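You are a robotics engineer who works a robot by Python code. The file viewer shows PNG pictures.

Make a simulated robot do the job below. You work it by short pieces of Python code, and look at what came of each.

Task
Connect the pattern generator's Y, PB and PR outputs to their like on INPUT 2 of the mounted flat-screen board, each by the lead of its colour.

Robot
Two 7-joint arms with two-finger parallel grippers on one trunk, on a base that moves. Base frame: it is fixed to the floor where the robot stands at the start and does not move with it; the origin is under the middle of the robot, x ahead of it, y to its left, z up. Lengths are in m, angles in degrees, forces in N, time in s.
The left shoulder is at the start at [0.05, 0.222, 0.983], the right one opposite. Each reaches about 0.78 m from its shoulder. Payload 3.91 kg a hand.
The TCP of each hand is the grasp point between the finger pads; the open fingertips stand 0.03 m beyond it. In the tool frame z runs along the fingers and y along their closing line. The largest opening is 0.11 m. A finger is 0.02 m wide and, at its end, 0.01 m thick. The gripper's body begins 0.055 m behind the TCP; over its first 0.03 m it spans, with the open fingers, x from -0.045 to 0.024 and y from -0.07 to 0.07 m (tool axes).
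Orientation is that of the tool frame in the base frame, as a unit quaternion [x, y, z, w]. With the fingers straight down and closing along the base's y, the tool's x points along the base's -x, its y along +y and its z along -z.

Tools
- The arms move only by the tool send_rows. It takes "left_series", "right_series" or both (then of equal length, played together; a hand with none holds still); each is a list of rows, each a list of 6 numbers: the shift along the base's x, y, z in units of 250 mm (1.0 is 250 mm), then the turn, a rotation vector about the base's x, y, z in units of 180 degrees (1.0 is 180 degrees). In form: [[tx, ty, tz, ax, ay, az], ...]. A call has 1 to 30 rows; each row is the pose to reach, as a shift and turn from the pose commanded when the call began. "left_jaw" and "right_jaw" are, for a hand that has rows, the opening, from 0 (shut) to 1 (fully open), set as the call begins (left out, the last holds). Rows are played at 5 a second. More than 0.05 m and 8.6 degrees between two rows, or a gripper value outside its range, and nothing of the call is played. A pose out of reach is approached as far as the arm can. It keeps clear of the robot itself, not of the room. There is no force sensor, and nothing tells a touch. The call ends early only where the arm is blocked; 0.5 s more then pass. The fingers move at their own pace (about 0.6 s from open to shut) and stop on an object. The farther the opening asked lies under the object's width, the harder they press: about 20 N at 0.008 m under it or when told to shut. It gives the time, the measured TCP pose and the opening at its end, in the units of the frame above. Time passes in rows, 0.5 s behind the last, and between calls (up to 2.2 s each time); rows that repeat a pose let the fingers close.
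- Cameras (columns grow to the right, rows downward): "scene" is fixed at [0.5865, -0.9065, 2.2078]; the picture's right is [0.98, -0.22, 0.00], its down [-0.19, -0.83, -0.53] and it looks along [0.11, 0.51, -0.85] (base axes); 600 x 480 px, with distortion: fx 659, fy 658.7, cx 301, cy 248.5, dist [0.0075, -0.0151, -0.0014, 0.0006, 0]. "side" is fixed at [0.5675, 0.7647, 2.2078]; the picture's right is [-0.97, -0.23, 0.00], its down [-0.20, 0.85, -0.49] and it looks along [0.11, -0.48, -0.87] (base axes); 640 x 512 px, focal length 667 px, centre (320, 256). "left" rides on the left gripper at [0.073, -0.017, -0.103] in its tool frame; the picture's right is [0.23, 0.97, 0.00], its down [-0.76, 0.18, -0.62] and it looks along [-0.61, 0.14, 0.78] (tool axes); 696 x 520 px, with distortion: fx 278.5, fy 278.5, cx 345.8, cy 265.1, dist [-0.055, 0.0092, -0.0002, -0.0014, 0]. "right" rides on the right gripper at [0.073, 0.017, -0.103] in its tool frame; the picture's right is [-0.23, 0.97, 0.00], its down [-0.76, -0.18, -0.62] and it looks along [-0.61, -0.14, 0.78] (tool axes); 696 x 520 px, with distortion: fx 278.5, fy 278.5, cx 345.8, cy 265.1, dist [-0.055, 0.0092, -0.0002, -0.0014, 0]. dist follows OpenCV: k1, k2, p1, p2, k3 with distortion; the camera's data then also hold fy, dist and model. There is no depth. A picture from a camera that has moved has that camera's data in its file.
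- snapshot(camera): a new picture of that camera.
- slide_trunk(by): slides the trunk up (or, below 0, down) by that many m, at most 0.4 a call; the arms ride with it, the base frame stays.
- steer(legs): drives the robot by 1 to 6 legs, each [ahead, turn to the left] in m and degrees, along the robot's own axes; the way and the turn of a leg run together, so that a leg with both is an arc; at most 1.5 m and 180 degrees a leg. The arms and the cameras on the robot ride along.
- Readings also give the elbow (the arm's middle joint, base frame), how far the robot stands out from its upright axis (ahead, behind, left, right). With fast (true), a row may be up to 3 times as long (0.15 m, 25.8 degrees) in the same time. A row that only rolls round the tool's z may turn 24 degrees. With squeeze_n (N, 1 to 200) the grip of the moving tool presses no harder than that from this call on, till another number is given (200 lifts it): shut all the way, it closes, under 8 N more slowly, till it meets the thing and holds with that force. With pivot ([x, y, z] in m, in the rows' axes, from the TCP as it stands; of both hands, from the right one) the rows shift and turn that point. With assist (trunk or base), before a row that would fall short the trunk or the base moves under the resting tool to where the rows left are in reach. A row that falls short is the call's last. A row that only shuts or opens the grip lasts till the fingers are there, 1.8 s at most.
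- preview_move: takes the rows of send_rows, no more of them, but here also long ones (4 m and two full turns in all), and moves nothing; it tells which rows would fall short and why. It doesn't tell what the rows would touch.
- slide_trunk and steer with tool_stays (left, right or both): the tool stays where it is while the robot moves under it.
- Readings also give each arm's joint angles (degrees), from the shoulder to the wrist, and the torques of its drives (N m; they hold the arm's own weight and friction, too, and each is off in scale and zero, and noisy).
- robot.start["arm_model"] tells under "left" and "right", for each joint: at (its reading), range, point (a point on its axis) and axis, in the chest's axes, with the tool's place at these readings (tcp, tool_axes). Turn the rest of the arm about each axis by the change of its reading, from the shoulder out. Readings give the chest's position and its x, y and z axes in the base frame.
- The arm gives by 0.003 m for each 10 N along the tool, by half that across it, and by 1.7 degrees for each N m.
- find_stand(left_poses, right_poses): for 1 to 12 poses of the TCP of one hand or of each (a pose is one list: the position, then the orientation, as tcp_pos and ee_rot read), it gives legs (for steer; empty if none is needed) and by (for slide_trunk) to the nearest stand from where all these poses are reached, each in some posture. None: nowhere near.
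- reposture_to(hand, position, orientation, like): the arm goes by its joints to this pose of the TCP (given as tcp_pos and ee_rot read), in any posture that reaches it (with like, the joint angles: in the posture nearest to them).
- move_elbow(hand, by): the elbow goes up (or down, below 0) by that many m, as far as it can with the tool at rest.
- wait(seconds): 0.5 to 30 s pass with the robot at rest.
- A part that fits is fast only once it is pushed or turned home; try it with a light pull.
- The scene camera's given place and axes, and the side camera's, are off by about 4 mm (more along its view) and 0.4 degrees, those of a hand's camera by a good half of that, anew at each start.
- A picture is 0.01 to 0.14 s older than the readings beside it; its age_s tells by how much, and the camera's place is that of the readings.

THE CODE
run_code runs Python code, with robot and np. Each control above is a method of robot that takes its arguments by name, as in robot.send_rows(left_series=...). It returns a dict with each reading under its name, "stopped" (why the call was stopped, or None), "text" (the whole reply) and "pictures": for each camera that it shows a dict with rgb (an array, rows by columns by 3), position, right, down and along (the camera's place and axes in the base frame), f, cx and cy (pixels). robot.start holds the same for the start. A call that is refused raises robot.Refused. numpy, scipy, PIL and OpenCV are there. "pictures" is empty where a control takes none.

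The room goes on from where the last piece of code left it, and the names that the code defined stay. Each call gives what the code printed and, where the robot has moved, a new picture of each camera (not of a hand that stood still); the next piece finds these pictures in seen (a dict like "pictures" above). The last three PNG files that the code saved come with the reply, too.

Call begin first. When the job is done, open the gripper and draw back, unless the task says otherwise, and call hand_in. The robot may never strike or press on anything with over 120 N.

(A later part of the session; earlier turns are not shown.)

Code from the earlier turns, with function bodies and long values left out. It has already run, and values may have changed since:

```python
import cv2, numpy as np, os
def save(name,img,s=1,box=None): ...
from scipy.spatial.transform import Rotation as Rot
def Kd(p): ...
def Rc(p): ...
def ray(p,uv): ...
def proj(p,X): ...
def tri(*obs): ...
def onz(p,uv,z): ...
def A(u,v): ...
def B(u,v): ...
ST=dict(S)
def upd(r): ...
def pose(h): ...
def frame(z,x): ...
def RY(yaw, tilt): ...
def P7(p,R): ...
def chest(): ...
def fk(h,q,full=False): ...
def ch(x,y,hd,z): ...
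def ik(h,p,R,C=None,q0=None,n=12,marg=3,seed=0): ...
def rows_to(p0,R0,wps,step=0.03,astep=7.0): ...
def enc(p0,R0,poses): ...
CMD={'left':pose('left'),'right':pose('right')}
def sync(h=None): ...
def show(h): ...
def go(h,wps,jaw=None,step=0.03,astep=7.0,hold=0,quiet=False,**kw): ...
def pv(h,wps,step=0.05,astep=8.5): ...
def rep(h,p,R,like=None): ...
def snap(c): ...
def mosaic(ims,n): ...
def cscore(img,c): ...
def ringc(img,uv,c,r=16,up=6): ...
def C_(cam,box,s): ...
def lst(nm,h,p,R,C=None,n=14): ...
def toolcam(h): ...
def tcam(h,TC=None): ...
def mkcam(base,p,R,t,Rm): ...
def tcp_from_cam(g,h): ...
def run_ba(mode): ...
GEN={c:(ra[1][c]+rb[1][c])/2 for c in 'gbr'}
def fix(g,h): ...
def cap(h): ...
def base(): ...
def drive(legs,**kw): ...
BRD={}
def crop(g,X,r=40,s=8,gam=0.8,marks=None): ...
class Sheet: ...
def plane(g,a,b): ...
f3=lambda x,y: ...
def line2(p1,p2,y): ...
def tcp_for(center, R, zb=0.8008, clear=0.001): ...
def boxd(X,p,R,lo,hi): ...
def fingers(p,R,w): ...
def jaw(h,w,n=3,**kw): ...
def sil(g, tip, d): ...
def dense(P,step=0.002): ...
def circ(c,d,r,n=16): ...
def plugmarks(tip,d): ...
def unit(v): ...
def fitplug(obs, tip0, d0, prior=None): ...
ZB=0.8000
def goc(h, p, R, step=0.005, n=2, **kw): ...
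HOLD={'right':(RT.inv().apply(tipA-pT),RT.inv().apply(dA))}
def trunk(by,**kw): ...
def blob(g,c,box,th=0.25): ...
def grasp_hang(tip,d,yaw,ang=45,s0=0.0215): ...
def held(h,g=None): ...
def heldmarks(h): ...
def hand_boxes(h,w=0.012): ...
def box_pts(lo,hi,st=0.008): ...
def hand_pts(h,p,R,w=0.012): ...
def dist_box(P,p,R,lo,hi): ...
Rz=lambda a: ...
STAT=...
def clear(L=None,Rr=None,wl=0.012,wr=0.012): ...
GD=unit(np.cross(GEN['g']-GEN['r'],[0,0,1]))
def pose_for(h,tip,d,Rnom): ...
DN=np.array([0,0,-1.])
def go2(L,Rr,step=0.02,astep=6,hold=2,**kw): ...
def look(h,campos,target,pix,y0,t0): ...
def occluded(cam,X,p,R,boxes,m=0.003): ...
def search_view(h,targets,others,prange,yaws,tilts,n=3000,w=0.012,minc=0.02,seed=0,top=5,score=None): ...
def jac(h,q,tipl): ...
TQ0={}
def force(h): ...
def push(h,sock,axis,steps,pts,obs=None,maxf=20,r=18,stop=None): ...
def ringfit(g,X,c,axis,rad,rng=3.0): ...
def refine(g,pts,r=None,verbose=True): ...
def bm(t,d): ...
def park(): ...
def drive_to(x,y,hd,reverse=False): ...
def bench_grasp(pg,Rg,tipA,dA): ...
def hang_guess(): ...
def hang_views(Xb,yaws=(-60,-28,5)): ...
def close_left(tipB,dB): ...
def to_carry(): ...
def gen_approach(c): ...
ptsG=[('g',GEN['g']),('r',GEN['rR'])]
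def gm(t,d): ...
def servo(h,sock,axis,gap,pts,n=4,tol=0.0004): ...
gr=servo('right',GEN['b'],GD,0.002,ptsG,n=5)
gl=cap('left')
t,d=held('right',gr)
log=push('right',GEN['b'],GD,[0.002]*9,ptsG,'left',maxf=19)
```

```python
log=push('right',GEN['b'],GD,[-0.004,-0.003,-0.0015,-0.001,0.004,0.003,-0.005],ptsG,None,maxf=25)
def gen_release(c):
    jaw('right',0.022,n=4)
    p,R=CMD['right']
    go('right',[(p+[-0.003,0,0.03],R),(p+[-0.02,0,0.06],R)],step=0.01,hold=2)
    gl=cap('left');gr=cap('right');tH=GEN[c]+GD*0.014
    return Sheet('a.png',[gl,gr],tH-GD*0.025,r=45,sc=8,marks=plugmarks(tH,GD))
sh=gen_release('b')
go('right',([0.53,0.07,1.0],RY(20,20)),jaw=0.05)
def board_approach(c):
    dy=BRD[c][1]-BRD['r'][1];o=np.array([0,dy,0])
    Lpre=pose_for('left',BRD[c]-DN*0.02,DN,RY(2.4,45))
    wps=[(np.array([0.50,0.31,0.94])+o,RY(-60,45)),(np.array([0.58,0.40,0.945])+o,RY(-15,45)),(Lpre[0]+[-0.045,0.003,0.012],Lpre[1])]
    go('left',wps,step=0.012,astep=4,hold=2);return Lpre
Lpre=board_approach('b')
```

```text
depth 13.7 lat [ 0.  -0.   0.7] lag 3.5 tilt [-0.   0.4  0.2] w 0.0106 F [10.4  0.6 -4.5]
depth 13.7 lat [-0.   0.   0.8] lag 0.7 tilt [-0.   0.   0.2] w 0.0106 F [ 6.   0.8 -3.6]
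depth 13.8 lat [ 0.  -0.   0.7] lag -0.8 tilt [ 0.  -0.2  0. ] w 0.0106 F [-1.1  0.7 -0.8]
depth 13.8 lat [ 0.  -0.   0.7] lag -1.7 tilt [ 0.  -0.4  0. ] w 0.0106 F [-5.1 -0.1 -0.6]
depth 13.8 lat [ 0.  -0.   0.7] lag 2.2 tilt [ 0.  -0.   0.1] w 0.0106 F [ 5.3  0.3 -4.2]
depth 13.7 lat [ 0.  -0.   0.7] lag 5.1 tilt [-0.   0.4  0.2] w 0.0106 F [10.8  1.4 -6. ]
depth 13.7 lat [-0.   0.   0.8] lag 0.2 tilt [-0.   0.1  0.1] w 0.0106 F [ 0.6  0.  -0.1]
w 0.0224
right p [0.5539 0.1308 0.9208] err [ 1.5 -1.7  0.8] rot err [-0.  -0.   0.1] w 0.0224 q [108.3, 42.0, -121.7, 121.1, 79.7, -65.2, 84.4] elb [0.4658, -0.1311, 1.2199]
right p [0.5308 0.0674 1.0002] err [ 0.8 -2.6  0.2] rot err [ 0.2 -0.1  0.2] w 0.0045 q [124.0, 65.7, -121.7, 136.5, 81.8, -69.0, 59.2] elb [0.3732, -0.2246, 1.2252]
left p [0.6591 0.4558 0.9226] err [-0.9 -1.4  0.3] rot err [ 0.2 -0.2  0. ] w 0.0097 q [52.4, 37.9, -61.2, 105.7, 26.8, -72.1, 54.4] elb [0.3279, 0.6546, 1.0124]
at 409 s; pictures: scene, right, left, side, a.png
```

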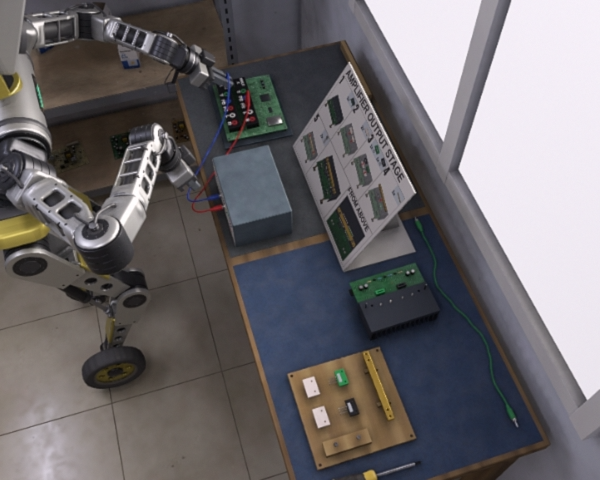

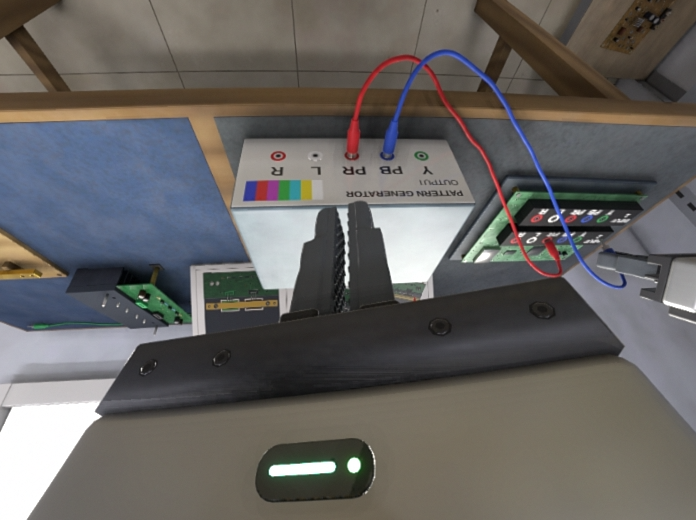

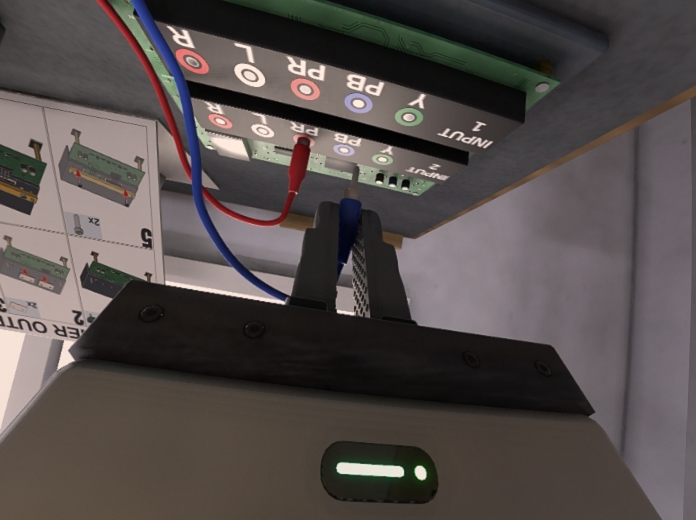

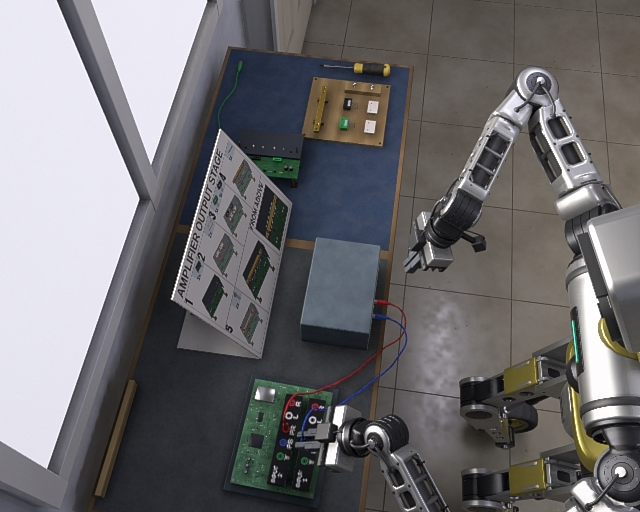

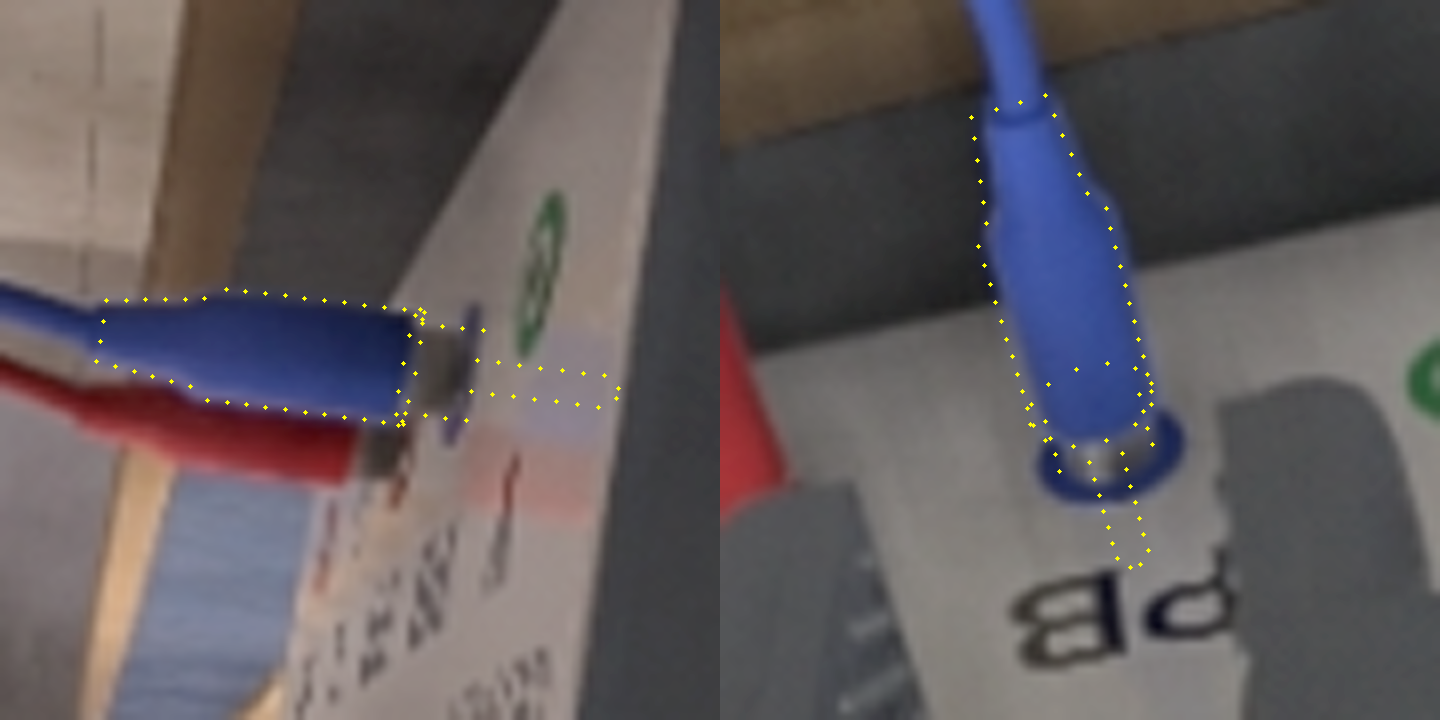

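```python
PRo=(np.array([0.785,0.305,0.94]),RY(50,38))
wps=[(np.array([0.62,0.12,1.02]),RY(30,30)),(np.array([0.76,0.26,0.98]),RY(45,38)),PRo]
clear(Lpre,PRo);pv('right',wps)
go('right',wps,step=0.02,hold=2)
go('left',(Lpre[0]+[-0.022,0.002,0.008],Lpre[1]),step=0.008,hold=2)
ptsB=[('r',BRD['rR']),('g',BRD['g']),('g',BRD['g1']),('b',BRD['b1']),('r',BRD['r1'])]
gl=refine(cap('left'),ptsB);gr=refine(cap('right'),[('r',BRD['rR']),('b',BRD['b1']),('r',BRD['r1']),('g',BRD['g1'])])
t,d=held('left',gl)
sh=Sheet('a.png',[gl,gr],t-d*0.012,r=45,sc=8,gam=0.6,marks=bm(t,d))
```

```text
{'hands': 0.059, 'Rgen': 0.047, 'Lboard': 0.041}
every row is in reach
right p [0.7849 0.3048 0.9409] err [-0.1 -0.2  0.9] rot err [-0.2 -0.2 -0.2] w 0.0045 q [89.9, 14.1, -104.7, 57.1, 97.3, -39.7, 1.0] elb [0.5139, 0.0122, 1.1483]
left p [0.6834 0.4543 0.9194] err [ 0.4 -1.9  1.1] rot err [ 0.1 -0.1 -0.1] w 0.01 q [53.7, 34.8, -61.2, 99.6, 27.3, -69.9, 52.1] elb [0.3365, 0.645, 1.0106]
 refine mm [-1.28  1.49 -0.11] res px [ 0.   0.1  0.1  0.1  0.2 -0.3 -0.1  0.2 -0.  -0. ]
 refine mm [-0.26 -0.2  -0.08] res px [-0.1 -0.   0.2  0.1 -0.3  0.2  0.3 -0.3]
at 415 s; pictures: scene, right, left, side, a.png
```

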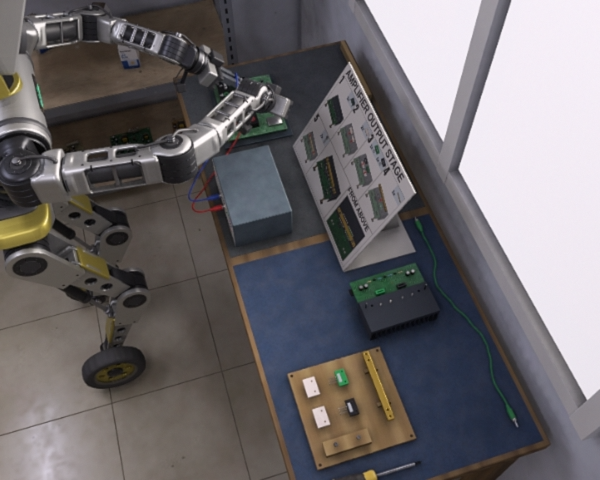

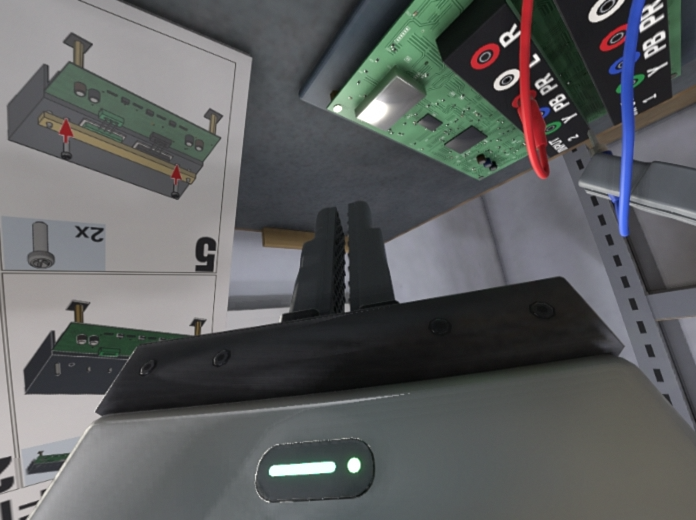

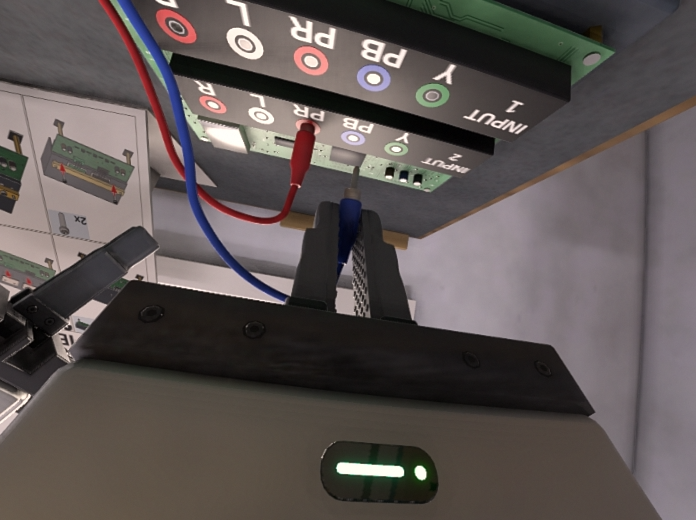

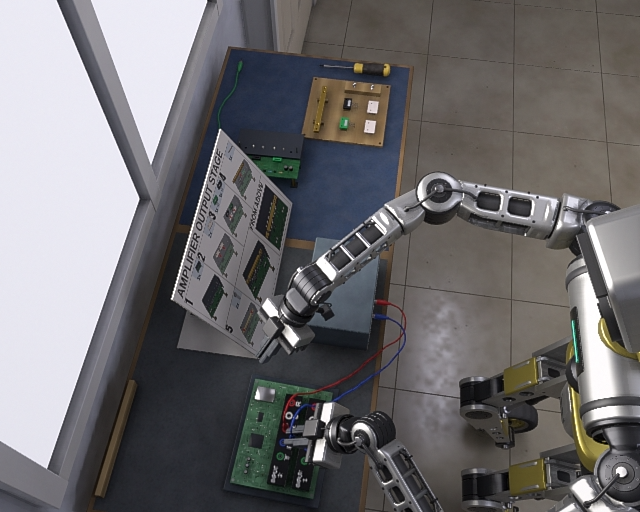

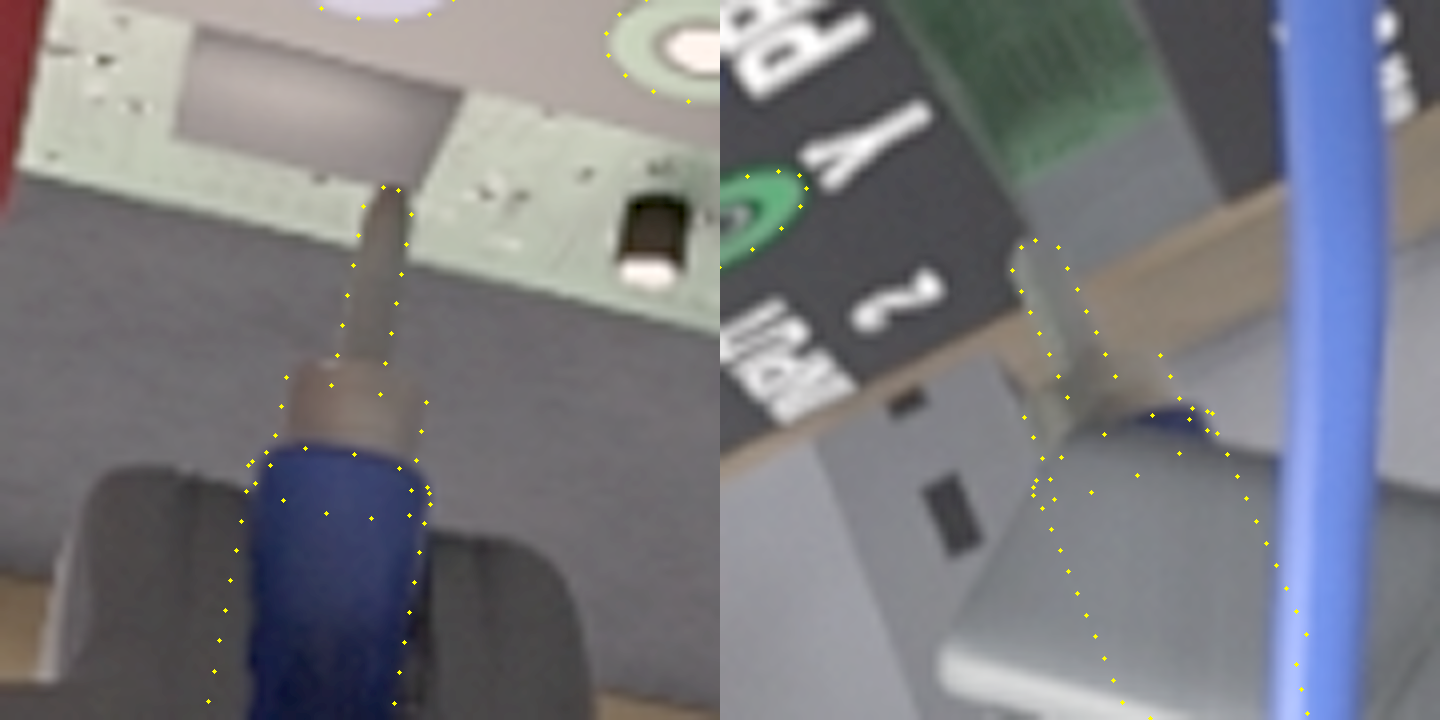

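```python
go('left',Lpre,step=0.006,hold=2)
gl=servo('left',BRD['b'],DN,0.002,ptsB,n=5)
TQ0['left']=np.array(ST['left_joint torques'])
log=push('left',BRD['b'],DN,[0.0015,0.0015,0.002,0.002,0.002],ptsB,None,maxf=7)
sh=Sheet('a.png',[gl]+[l[0] for l in log],BRD['b']+[0,0,0.008],r=60,sc=4)
```

```text
left p [0.7047 0.4535 0.9119] err [-0.3 -0.7  1.6] rot err [ 0.1 -0.1 -0.1] w 0.01 q [54.8, 31.6, -61.4, 93.1, 27.3, -67.1, 50.1] elb [0.3501, 0.6315, 1.0096]
 tip err mm [-0.77 -0.61 19.24] tilt deg [-0.13  0.16  0.  ]
 tip err mm [ 1.56  0.15 -1.42] tilt deg [-0.14  0.11  0.  ]
 tip err mm [ 0.26 -0.02 -0.09] tilt deg [-0.13  0.15  0.  ]
depth -0.8 lat [0.2 0.4 0. ] lag 0.7 tilt [ 0.1 -0.1  0. ] w 0.01 F [ 0.3 -0.5  0.1]
depth 0.4 lat [-0.7  0.3  0. ] lag 0.9 tilt [ 0.1 -0.1  0. ] w 0.01 F [-1.5 -0.   1.6]
depth 1.4 lat [-0.5  0.3  0. ] lag 2.0 tilt [ 0.1 -0.1  0. ] w 0.01 F [ 0.2 -0.1 -0.4]
depth 2.9 lat [-0.  -0.1  0. ] lag 2.4 tilt [-0.  -0.3 -0. ] w 0.01 F [-0.4  0.3 -1.1]
depth 4.2 lat [ 0.  -0.2  0. ] lag 3.1 tilt [ 0.2 -0.3  0. ] w 0.01 F [-0.   0.2 -2.8]
at 422 s; pictures: scene, left, side, a.png
```

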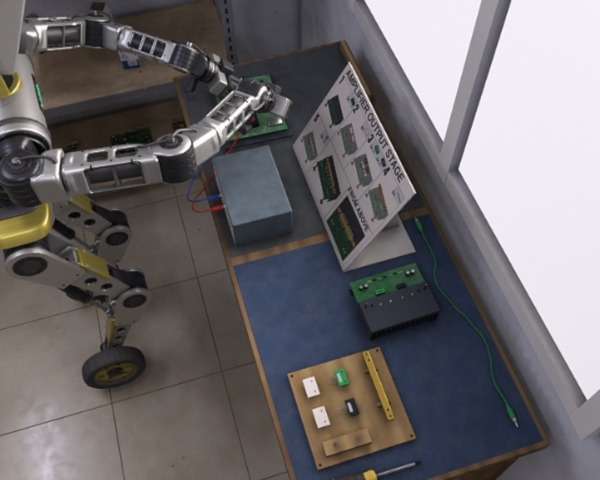

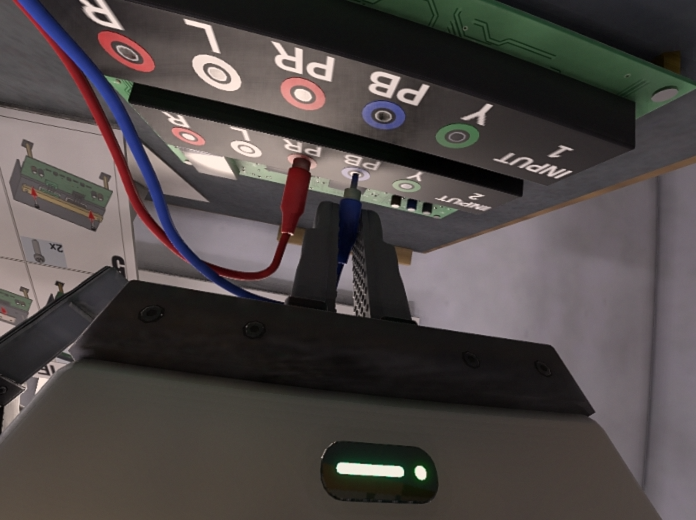

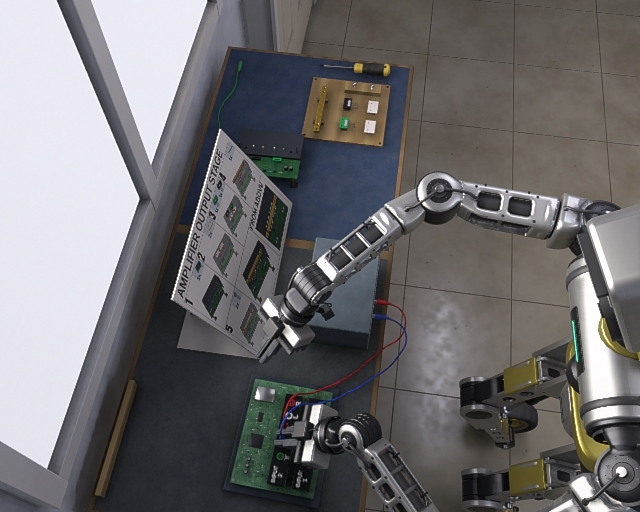

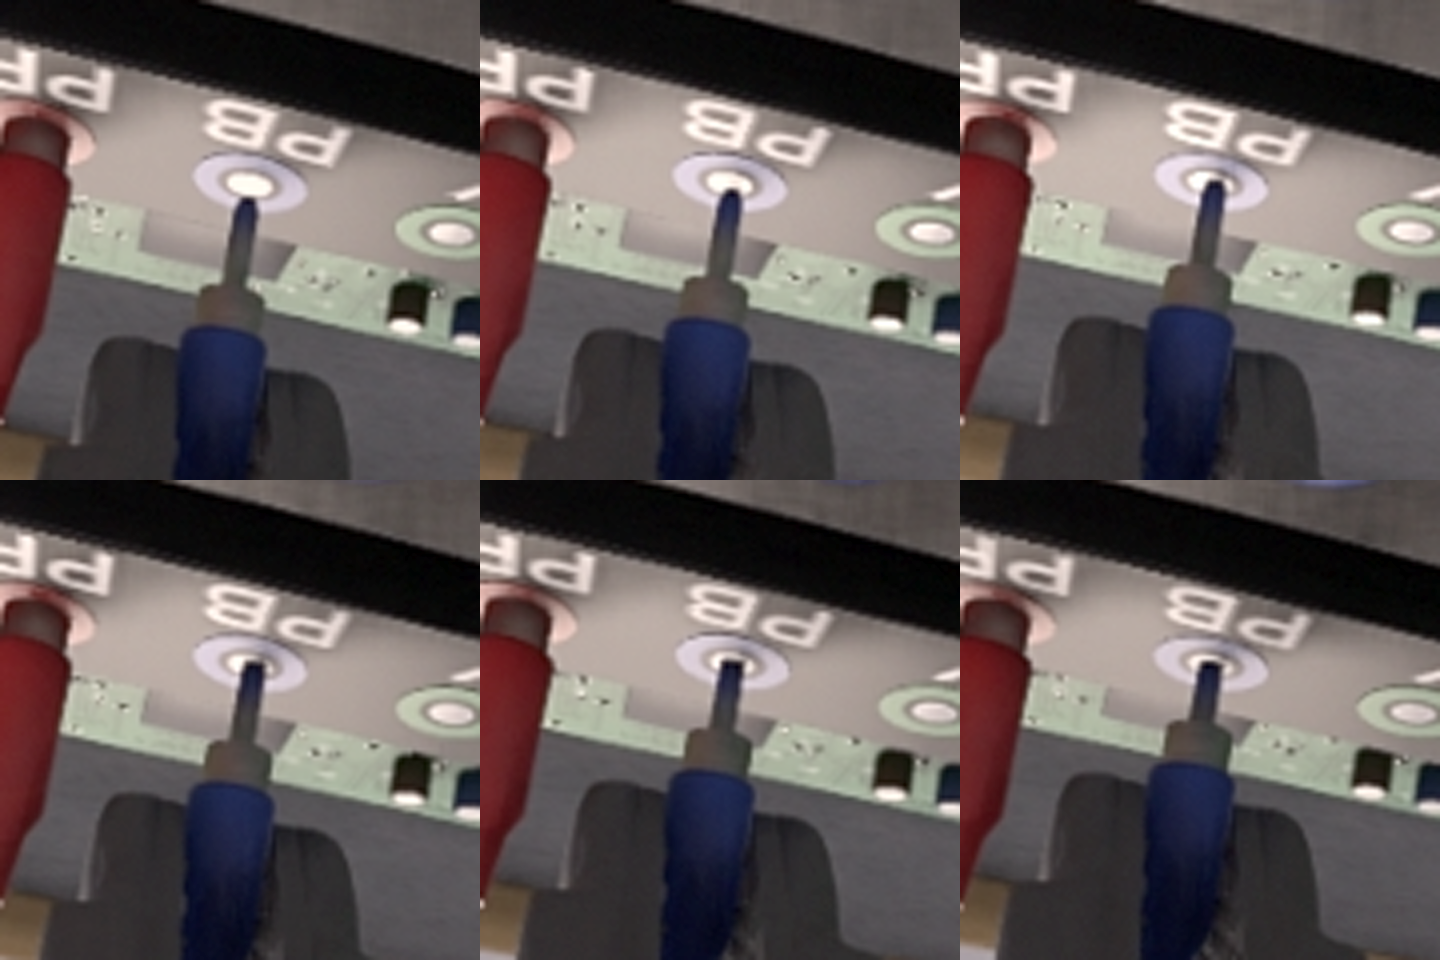

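```python
log=push('left',BRD['b'],DN,[0.002]*10,ptsB,None,maxf=14.5)
sh=Sheet('a.png',[l[0] for l in log][-6:],BRD['b']+[0,0,0.012],r=60,sc=4)
```

```text
depth 7.0 lat [-0.  -0.1  0. ] lag 2.3 tilt [ 0.1 -0.2  0. ] w 0.01 F [ 0.6  0.1 -2.9]
depth 7.6 lat [-0.  -0.2  0. ] lag 3.7 tilt [ 0.  -0.6  0. ] w 0.01 F [-2.3  0.3 -2. ]
depth 8.3 lat [-0.1 -0.2  0. ] lag 4.9 tilt [ 0.1 -0.7  0. ] w 0.01 F [-1.2  0.1 -4.6]
depth 8.8 lat [ 0.1 -0.2  0. ] lag 6.3 tilt [ 0.1 -0.9  0. ] w 0.01 F [ 0.3 -0.  -6.8]
depth 9.6 lat [-0.  -0.1  0. ] lag 7.5 tilt [ 0.1 -1.   0. ] w 0.01 F [ 0.4  0.8 -8.2]
depth 12.8 lat [ 0.  -0.1  0. ] lag 6.4 tilt [-0.1 -0.9 -0. ] w 0.01 F [ 2.2  0.9 -8.5]
depth 14.0 lat [ 0.  -0.2  0. ] lag 7.2 tilt [ 0.1 -0.9  0. ] w 0.01 F [ 1.2 -0.1 -8.6]
depth 13.9 lat [ 0.  -0.2  0. ] lag 9.2 tilt [ 0.1 -1.1  0. ] w 0.01 F [  3.1   0.5 -12. ]
depth 13.9 lat [ 0.  -0.2  0. ] lag 11.2 tilt [ 0.1 -1.1  0. ] w 0.01 F [  2.8   0.3 -12.3]
depth 14.0 lat [ 0.1 -0.2  0. ] lag 13.1 tilt [ 0.1 -1.1  0. ] w 0.01 F [  6.7  -0.2 -17.5]
at 427 s; pictures: scene, left, side, a.png
```

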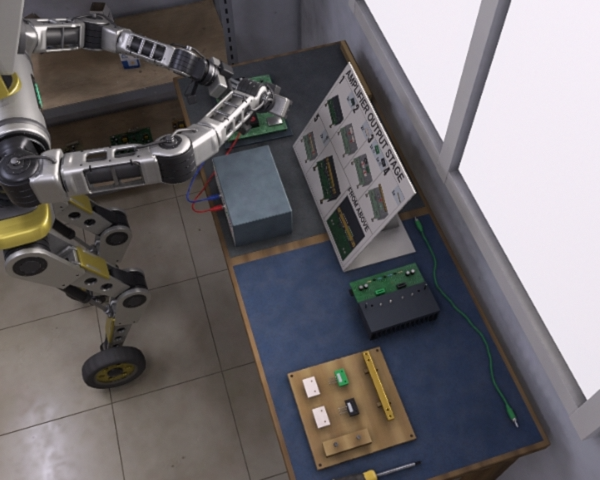

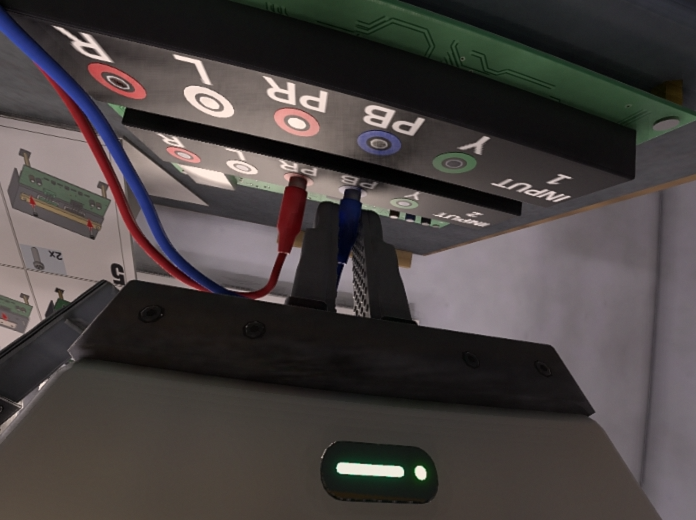

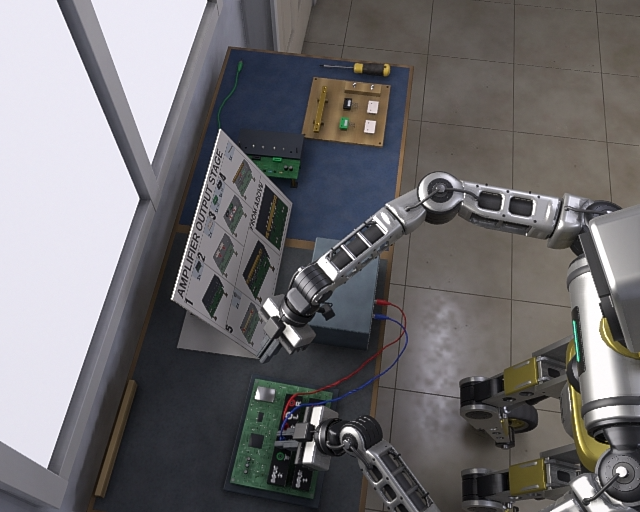

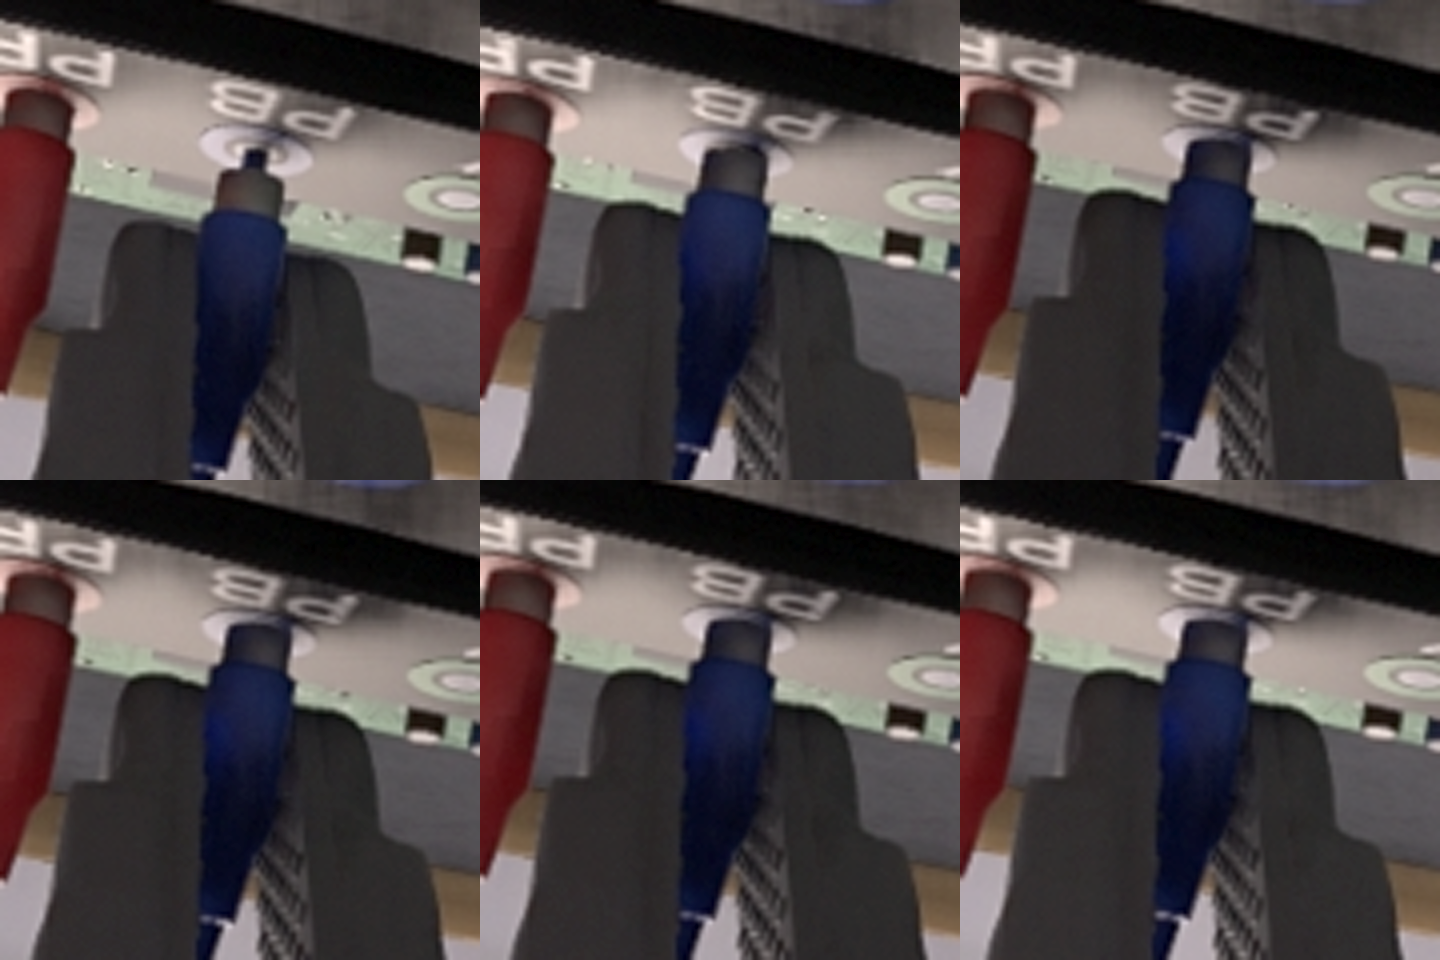

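```python
log=push('left',BRD['b'],DN,[-0.006,-0.005,-0.003,-0.001,0.005,0.003,-0.005],ptsB,None,maxf=25)
def board_release(c):
    jaw('left',0.0165,n=4)
    p,R=CMD['left'];u=unit(R.apply([0,0,1])*[1,1,0])
    go('left',[(p-u*0.035+[0,0,0.003],R),(p-u*0.07+[0,0.015,0.03],R)],step=0.007,hold=2)
    gl=cap('left');gr=cap('right');tH=BRD[c]+DN*0.014
    return Sheet('a.png',[gl,gr],tH-DN*0.03,r=45,sc=8,marks=plugmarks(tH,DN))
sh=board_release('b')
```

```text
depth 14.0 lat [ 0.1 -0.2  0. ] lag 7.1 tilt [ 0.1 -1.   0. ] w 0.01 F [ 1.3  1.  -9.3]
depth 14.0 lat [ 0.1 -0.2  0. ] lag 2.2 tilt [ 0.1 -0.5  0. ] w 0.01 F [-2.2  0.3 -1.2]
depth 14.0 lat [ 0.2 -0.2  0. ] lag -0.6 tilt [-0.  -0.3 -0. ] w 0.01 F [-2.7  1.9  2.5]
depth 14.0 lat [ 0.2 -0.2  0. ] lag -1.7 tilt [-0.1 -0.3 -0. ] w 0.01 F [-5.1  2.1  4.8]
depth 14.0 lat [ 0.1 -0.2  0. ] lag 3.3 tilt [ 0.  -0.5  0. ] w 0.01 F [-0.   0.5 -3.8]
depth 14.1 lat [ 0.2 -0.2  0. ] lag 6.2 tilt [-0.1 -0.7 -0. ] w 0.01 F [-0.9  1.4 -4.9]
depth 14.0 lat [ 0.1 -0.1  0. ] lag 1.3 tilt [ 0.1 -0.4  0. ] w 0.01 F [-2.6  1.   0.3]
w 0.0169
left p [0.6366 0.4667 0.906 ] err [ 1.7 -0.4  1.1] rot err [ 0.1 -0.1 -0.1] w 0.0169 q [48.5, 42.0, -61.3, 110.6, 25.0, -71.0, 56.3] elb [0.3029, 0.6712, 1.0058]
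at 437 s; pictures: scene, left, side, a.png
```

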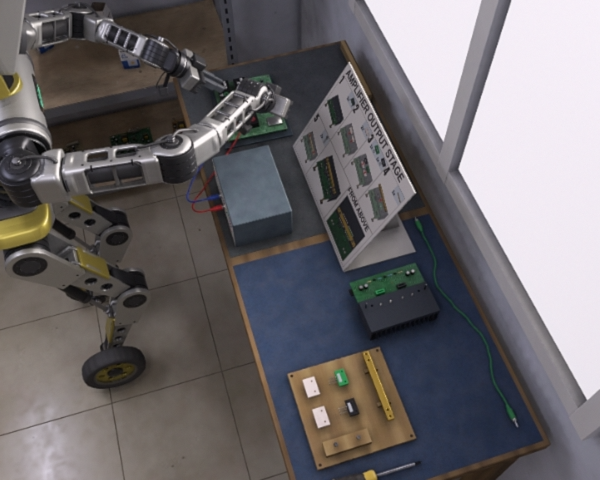

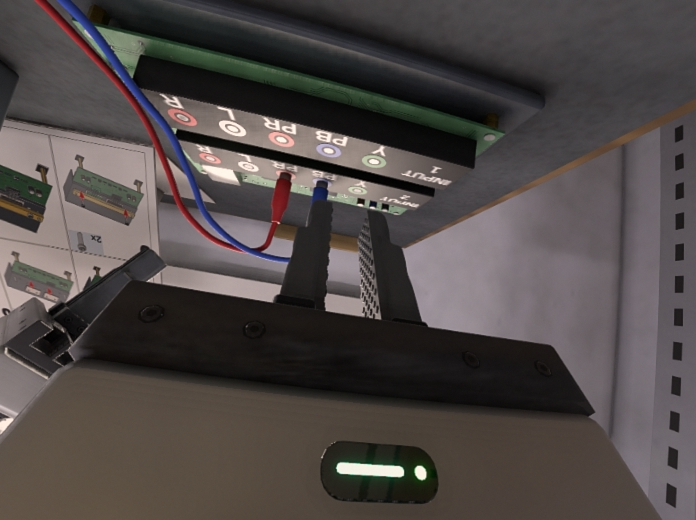

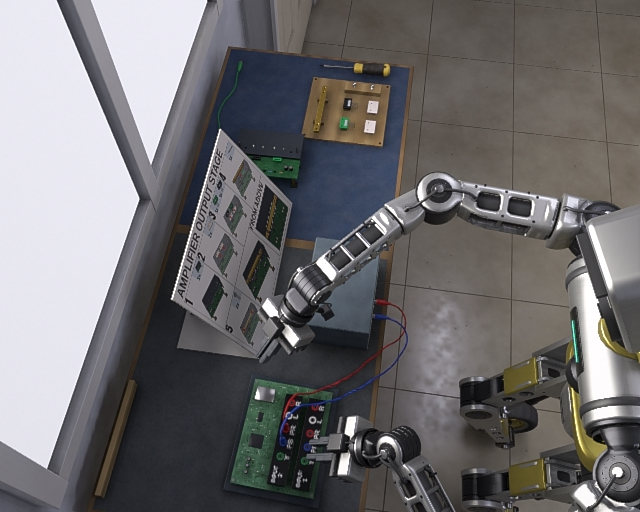

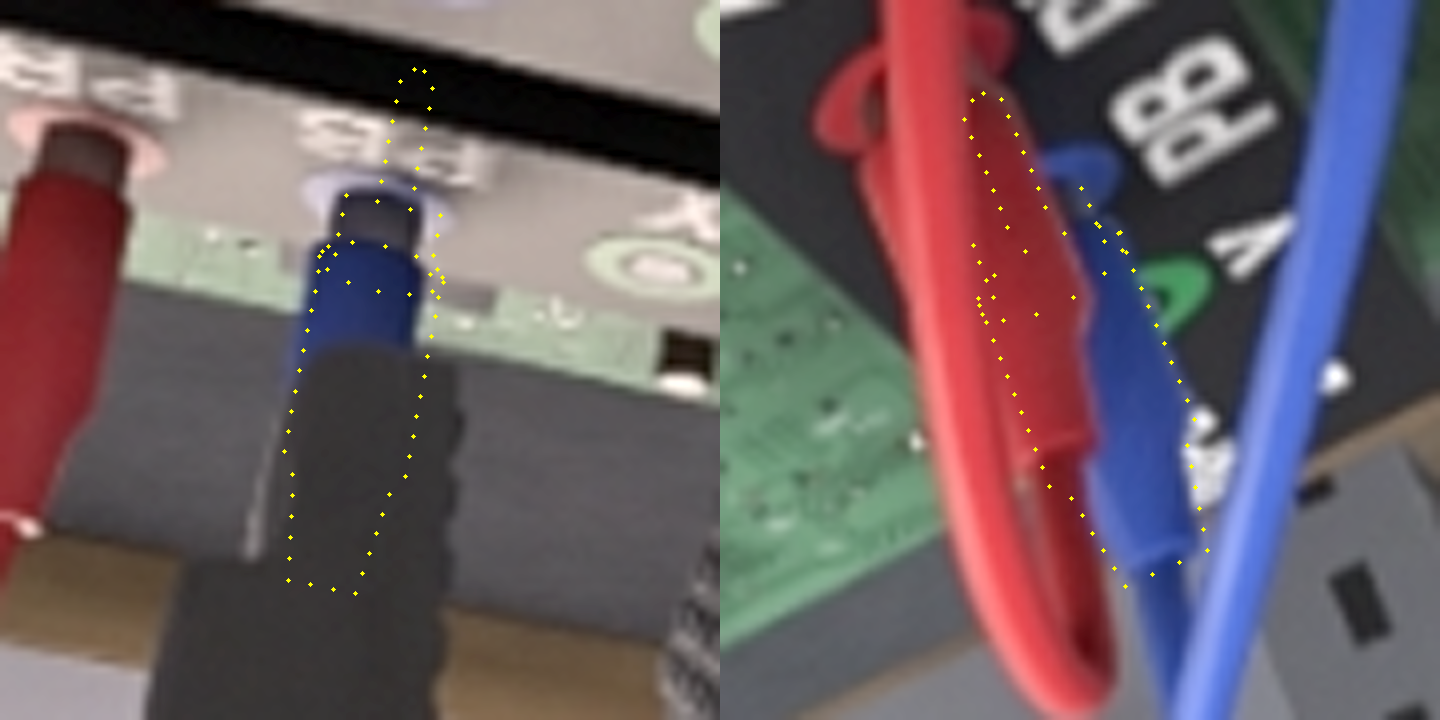

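```python
L,Rr=park()
go('right',[([0.76,0.26,0.99],RY(45,38)),([0.62,0.12,1.08],RY(25,35))],quiet=True)
go('left',([0.60,0.49,0.98],RY(2,45)),quiet=True)
go2(L,Rr,step=0.03,left_jaw=1.0,right_jaw=0.5)
drive_to(0.14,-0.385,17)
trunk(-0.13)
b=base();drive([[(0.40-b[0])/np.cos(np.radians(b[2])),0]])
show('left');show('right')
```

```text
left p [0.5135 0.5535 1.1313] err [-0.7  1.7  1.3] rot err [ 0.1 -0.1 -0. ] w 0.1098 q [69.9, 67.4, -37.9, 129.6, 75.4, -93.1, 43.7] elb [0.2313, 0.7453, 1.1227]
right p [0.5844 0.0764 1.1305] err [ 0.4 -0.5  0.5] rot err [ 0.1 -0.   0.4] w 0.0548 q [135.7, 63.9, -112.1, 127.1, 89.5, -72.2, 53.5] elb [0.3578, -0.2189, 1.2541]
base [  0.134   0.234 -91.329] [0.1346, 0.2311, -91.5] [0.134, 0.2336, 1.1547]
base [  0.121  -0.394 -91.157] [0.1206, -0.3886, -91.4] [0.121, -0.3937, 1.155]
base [ 0.121 -0.393 15.605] [0.1196, -0.3906, 15.6] [0.1208, -0.3926, 1.1544]
chest [0.1209, -0.3928, 1.0263] [-0.267, 0.216]
base [ 0.392 -0.316 15.664] [0.3962, -0.3151, 15.8] [0.3921, -0.3156, 1.0262]
left p [0.7282 0.0487 1.0019] err [0. 0. 0.] rot err [0. 0. 0.] w 0.1098 q [69.8, 67.6, -38.2, 129.8, 75.3, -92.7, 43.8] elb [0.4242, 0.2033, 0.9989]
right p [ 0.8586 -0.4149  1.0006] err [0. 0. 0.] rot err [0. 0. 0.] w 0.0548 q [135.5, 63.7, -112.3, 127.3, 89.0, -72.1, 54.3] elb [0.6761, -0.7366, 1.1259]
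at 460 s; pictures: scene, right, left, side
```

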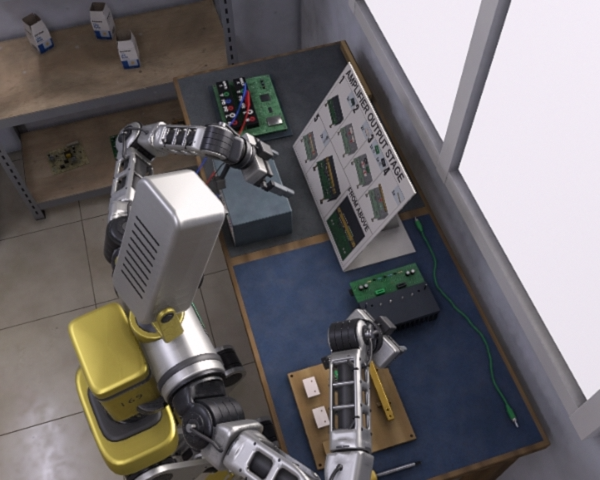

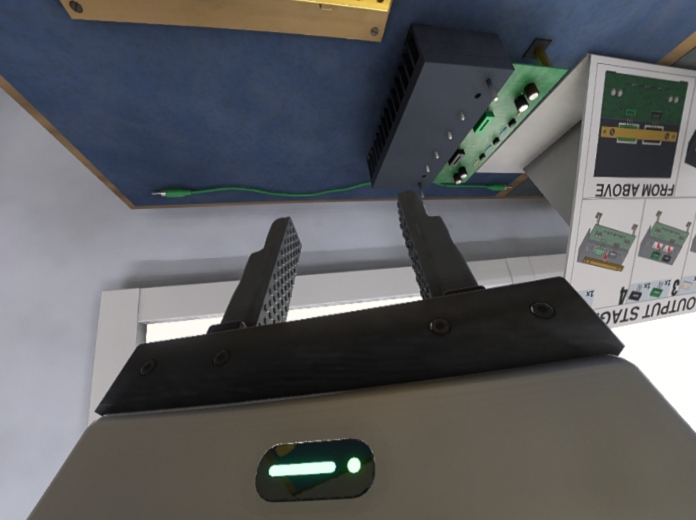

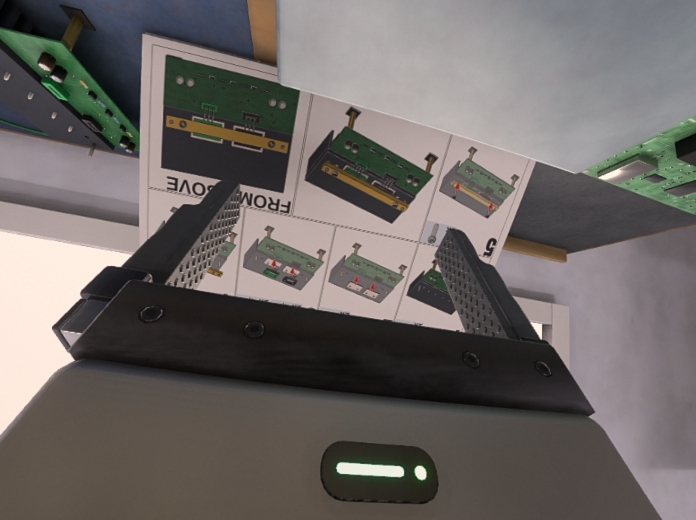

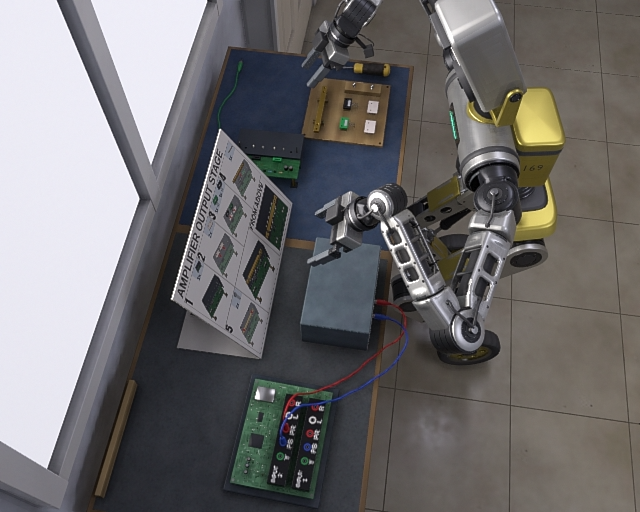

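```python
STAT['frame']=([1.157,-0.26,0.912],Rz(4.6),[0,-0.45,0],[0.05,0.9,0.06])
STAT['wall']=([1.19,-0.26,0.5],Rz(4.6),[0,-0.9,0],[0.05,1.2,1.5])
Q=[]
wps=[(np.array([1.07,-0.57,0.89]),RY(15,15)),(np.array([1.075,-0.55,0.885]),RY(-25,18)),(np.array([1.08,-0.54,0.87]),RY(-55,20))]
pv('right',wps)
go('right',([1.02,-0.54,0.95],RY(18,22)),quiet=True)
for P in wps:
    clear(None,P,0.11,0.055)
    r=go('right',P,hold=2)
    if r['stopped']: break
    Q.append(cap('right'))
sh=Sheet('a.png',Q,[1.115,-0.572,0.806],r=60,sc=4)
```

```text
every row is in reach
{'hands': 0.551}
right p [ 1.0707 -0.5698  0.8896] err [ 0.7  0.2 -0.4] rot err [ 0.2 -0.  -0. ] w 0.0548 q [108.6, 50.0, -115.9, 59.3, 104.2, -71.4, 7.3] elb [0.7495, -0.6737, 1.0883]
{'hands': 0.489}
right p [ 1.0761 -0.5485  0.8842] err [ 1.1  1.5 -0.8] rot err [-0.1 -0.1 -0.2] w 0.0548 q [109.4, 43.7, -120.2, 61.7, 94.8, -72.4, 57.0] elb [0.7607, -0.6428, 1.0937]
{'hands': 0.475, 'Rbench': 0.038, 'Rframe': 0.034}
right p [ 1.0803 -0.5397  0.8702] err [0.3 0.3 0.2] rot err [-0.   0.1 -0.1] w 0.0548 q [105.0, 34.7, -120.8, 51.2, 93.5, -79.2, 85.5] elb [0.7824, -0.5995, 1.0846]
at 466 s; pictures: scene, right, side, a.png
```

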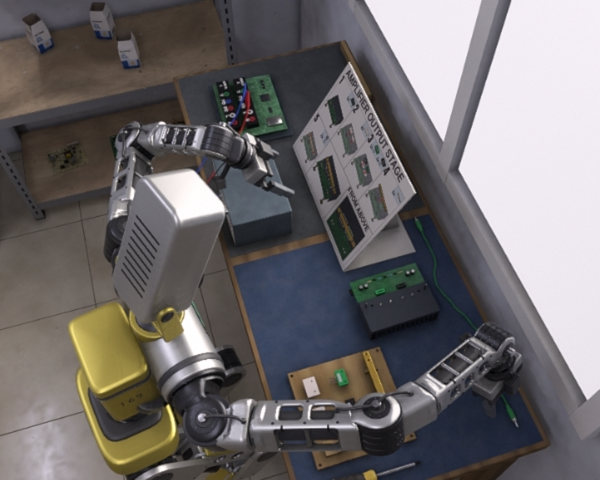

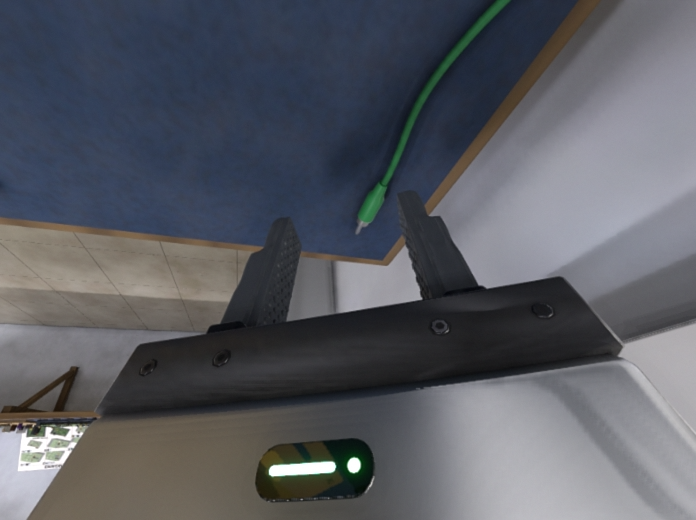

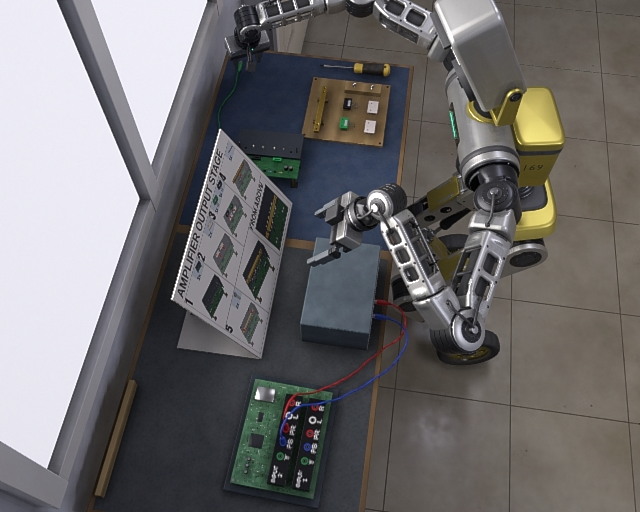

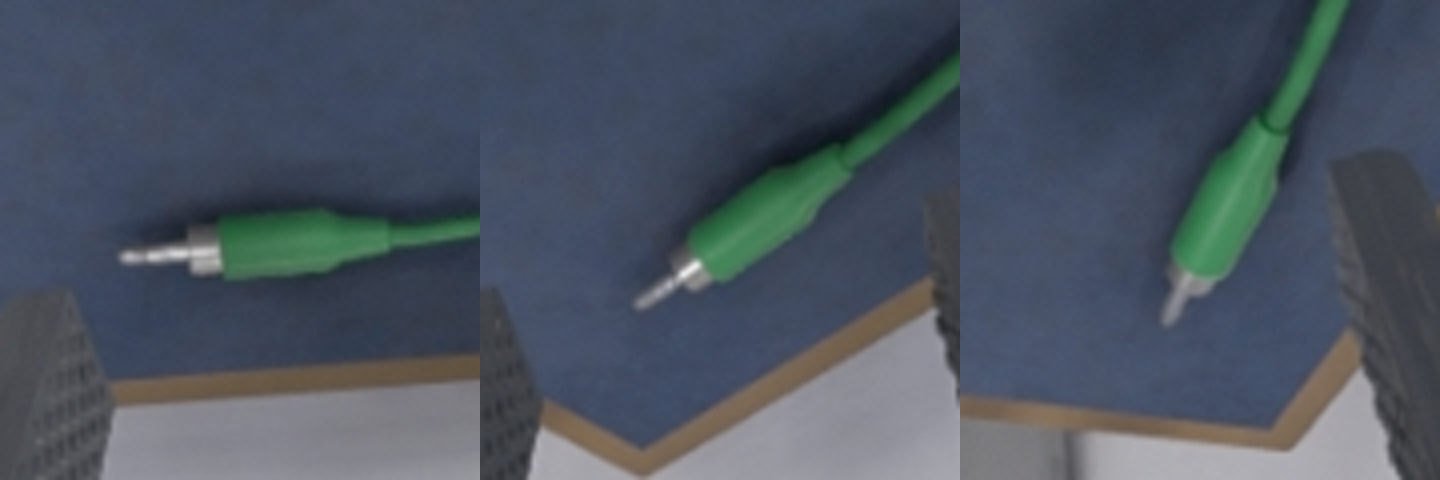

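```python
obs=[(*sh(119,257),0),(*sh(635,308),0),(*sh(1165,327),0),(*sh(222,248),0.020),(*sh(390,235),0.052),(*sh(320,241),None),(*sh(792,198),None),(*sh(1244,175),None),(*sh(846,159),None),(*sh(1274,125),None)]
tipA,dA=fitplug(obs,np.array([1.117,-0.598,0.806]),unit([0.05,-1,0]));print(tipA,dA,np.degrees(np.arctan2(dA[1],dA[0])))
cen=tipA-dA*0.031;cen[2]=ZB+0.0058
for yaw,th in [(-55,20),(-50,20),(-45,20),(-50,25),(-45,25),(-40,20)]:
    R=RY(yaw,th);p,chord=tcp_for(cen,R,ZB,0.001);print(yaw,th,p,[ (s[0],round(s[1])) for s in ik('right',p,R,q0=ST['right_joint angles'],n=1,marg=1)]);clear(None,(p,R),0.11,0.05)
```

```text
resid px [-0.3 -0.   0.4  0.3 -0.4 -0.2  0.2  0.1  0.   0.   0.1  0.1 -0.3 -0.   0.2]
[ 1.1178 -0.5957  0.8067] [ 0.0738 -0.9972  0.01  ] -85.76806847629881
-55 20 [ 1.1117 -0.5594  0.8326] [(array([ 90.,  30., -94.,  32.,  75., -81.,  74.]), 30)]
{'hands': 0.512, 'Rbench': 0.001, 'Rframe': 0.007, 'Rwall': 0.037}
-50 20 [ 1.1113 -0.5597  0.8326] [(array([ 91.,  32., -98.,  36.,  77., -79.,  71.]), 34)]
{'hands': 0.509, 'Rbench': 0.001, 'Rframe': 0.011, 'Rwall': 0.04}
-45 20 [ 1.1109 -0.5601  0.8326] [(array([ 90.,  35., -95.,  39.,  75., -79.,  68.]), 36)]
{'hands': 0.508, 'Rbench': 0.001, 'Rframe': 0.016, 'Rwall': 0.044}
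-50 25 [ 1.1106 -0.5589  0.8324] [(array([ 90.,  35., -96.,  43.,  70., -79.,  77.]), 36)]
{'hands': 0.501, 'Rbench': 0.001, 'Rframe': 0.016, 'Rwall': 0.044}
-45 25 [ 1.1101 -0.5594  0.8324] [(array([ 91.,  37., -99.,  47.,  72., -77.,  74.]), 38)]
{'hands': 0.498, 'Rbench': 0.001, 'Rframe': 0.021, 'Rwall': 0.048}
-40 20 [ 1.1105 -0.5605  0.8326] [(array([ 91.,  36., -98.,  42.,  78., -77.,  64.]), 38)]
{'hands': 0.508, 'Rbench': 0.001, 'Rframe': 0.02, 'Rwall': 0.049}
at 466 s; pictures: none, as the robot has not moved
```

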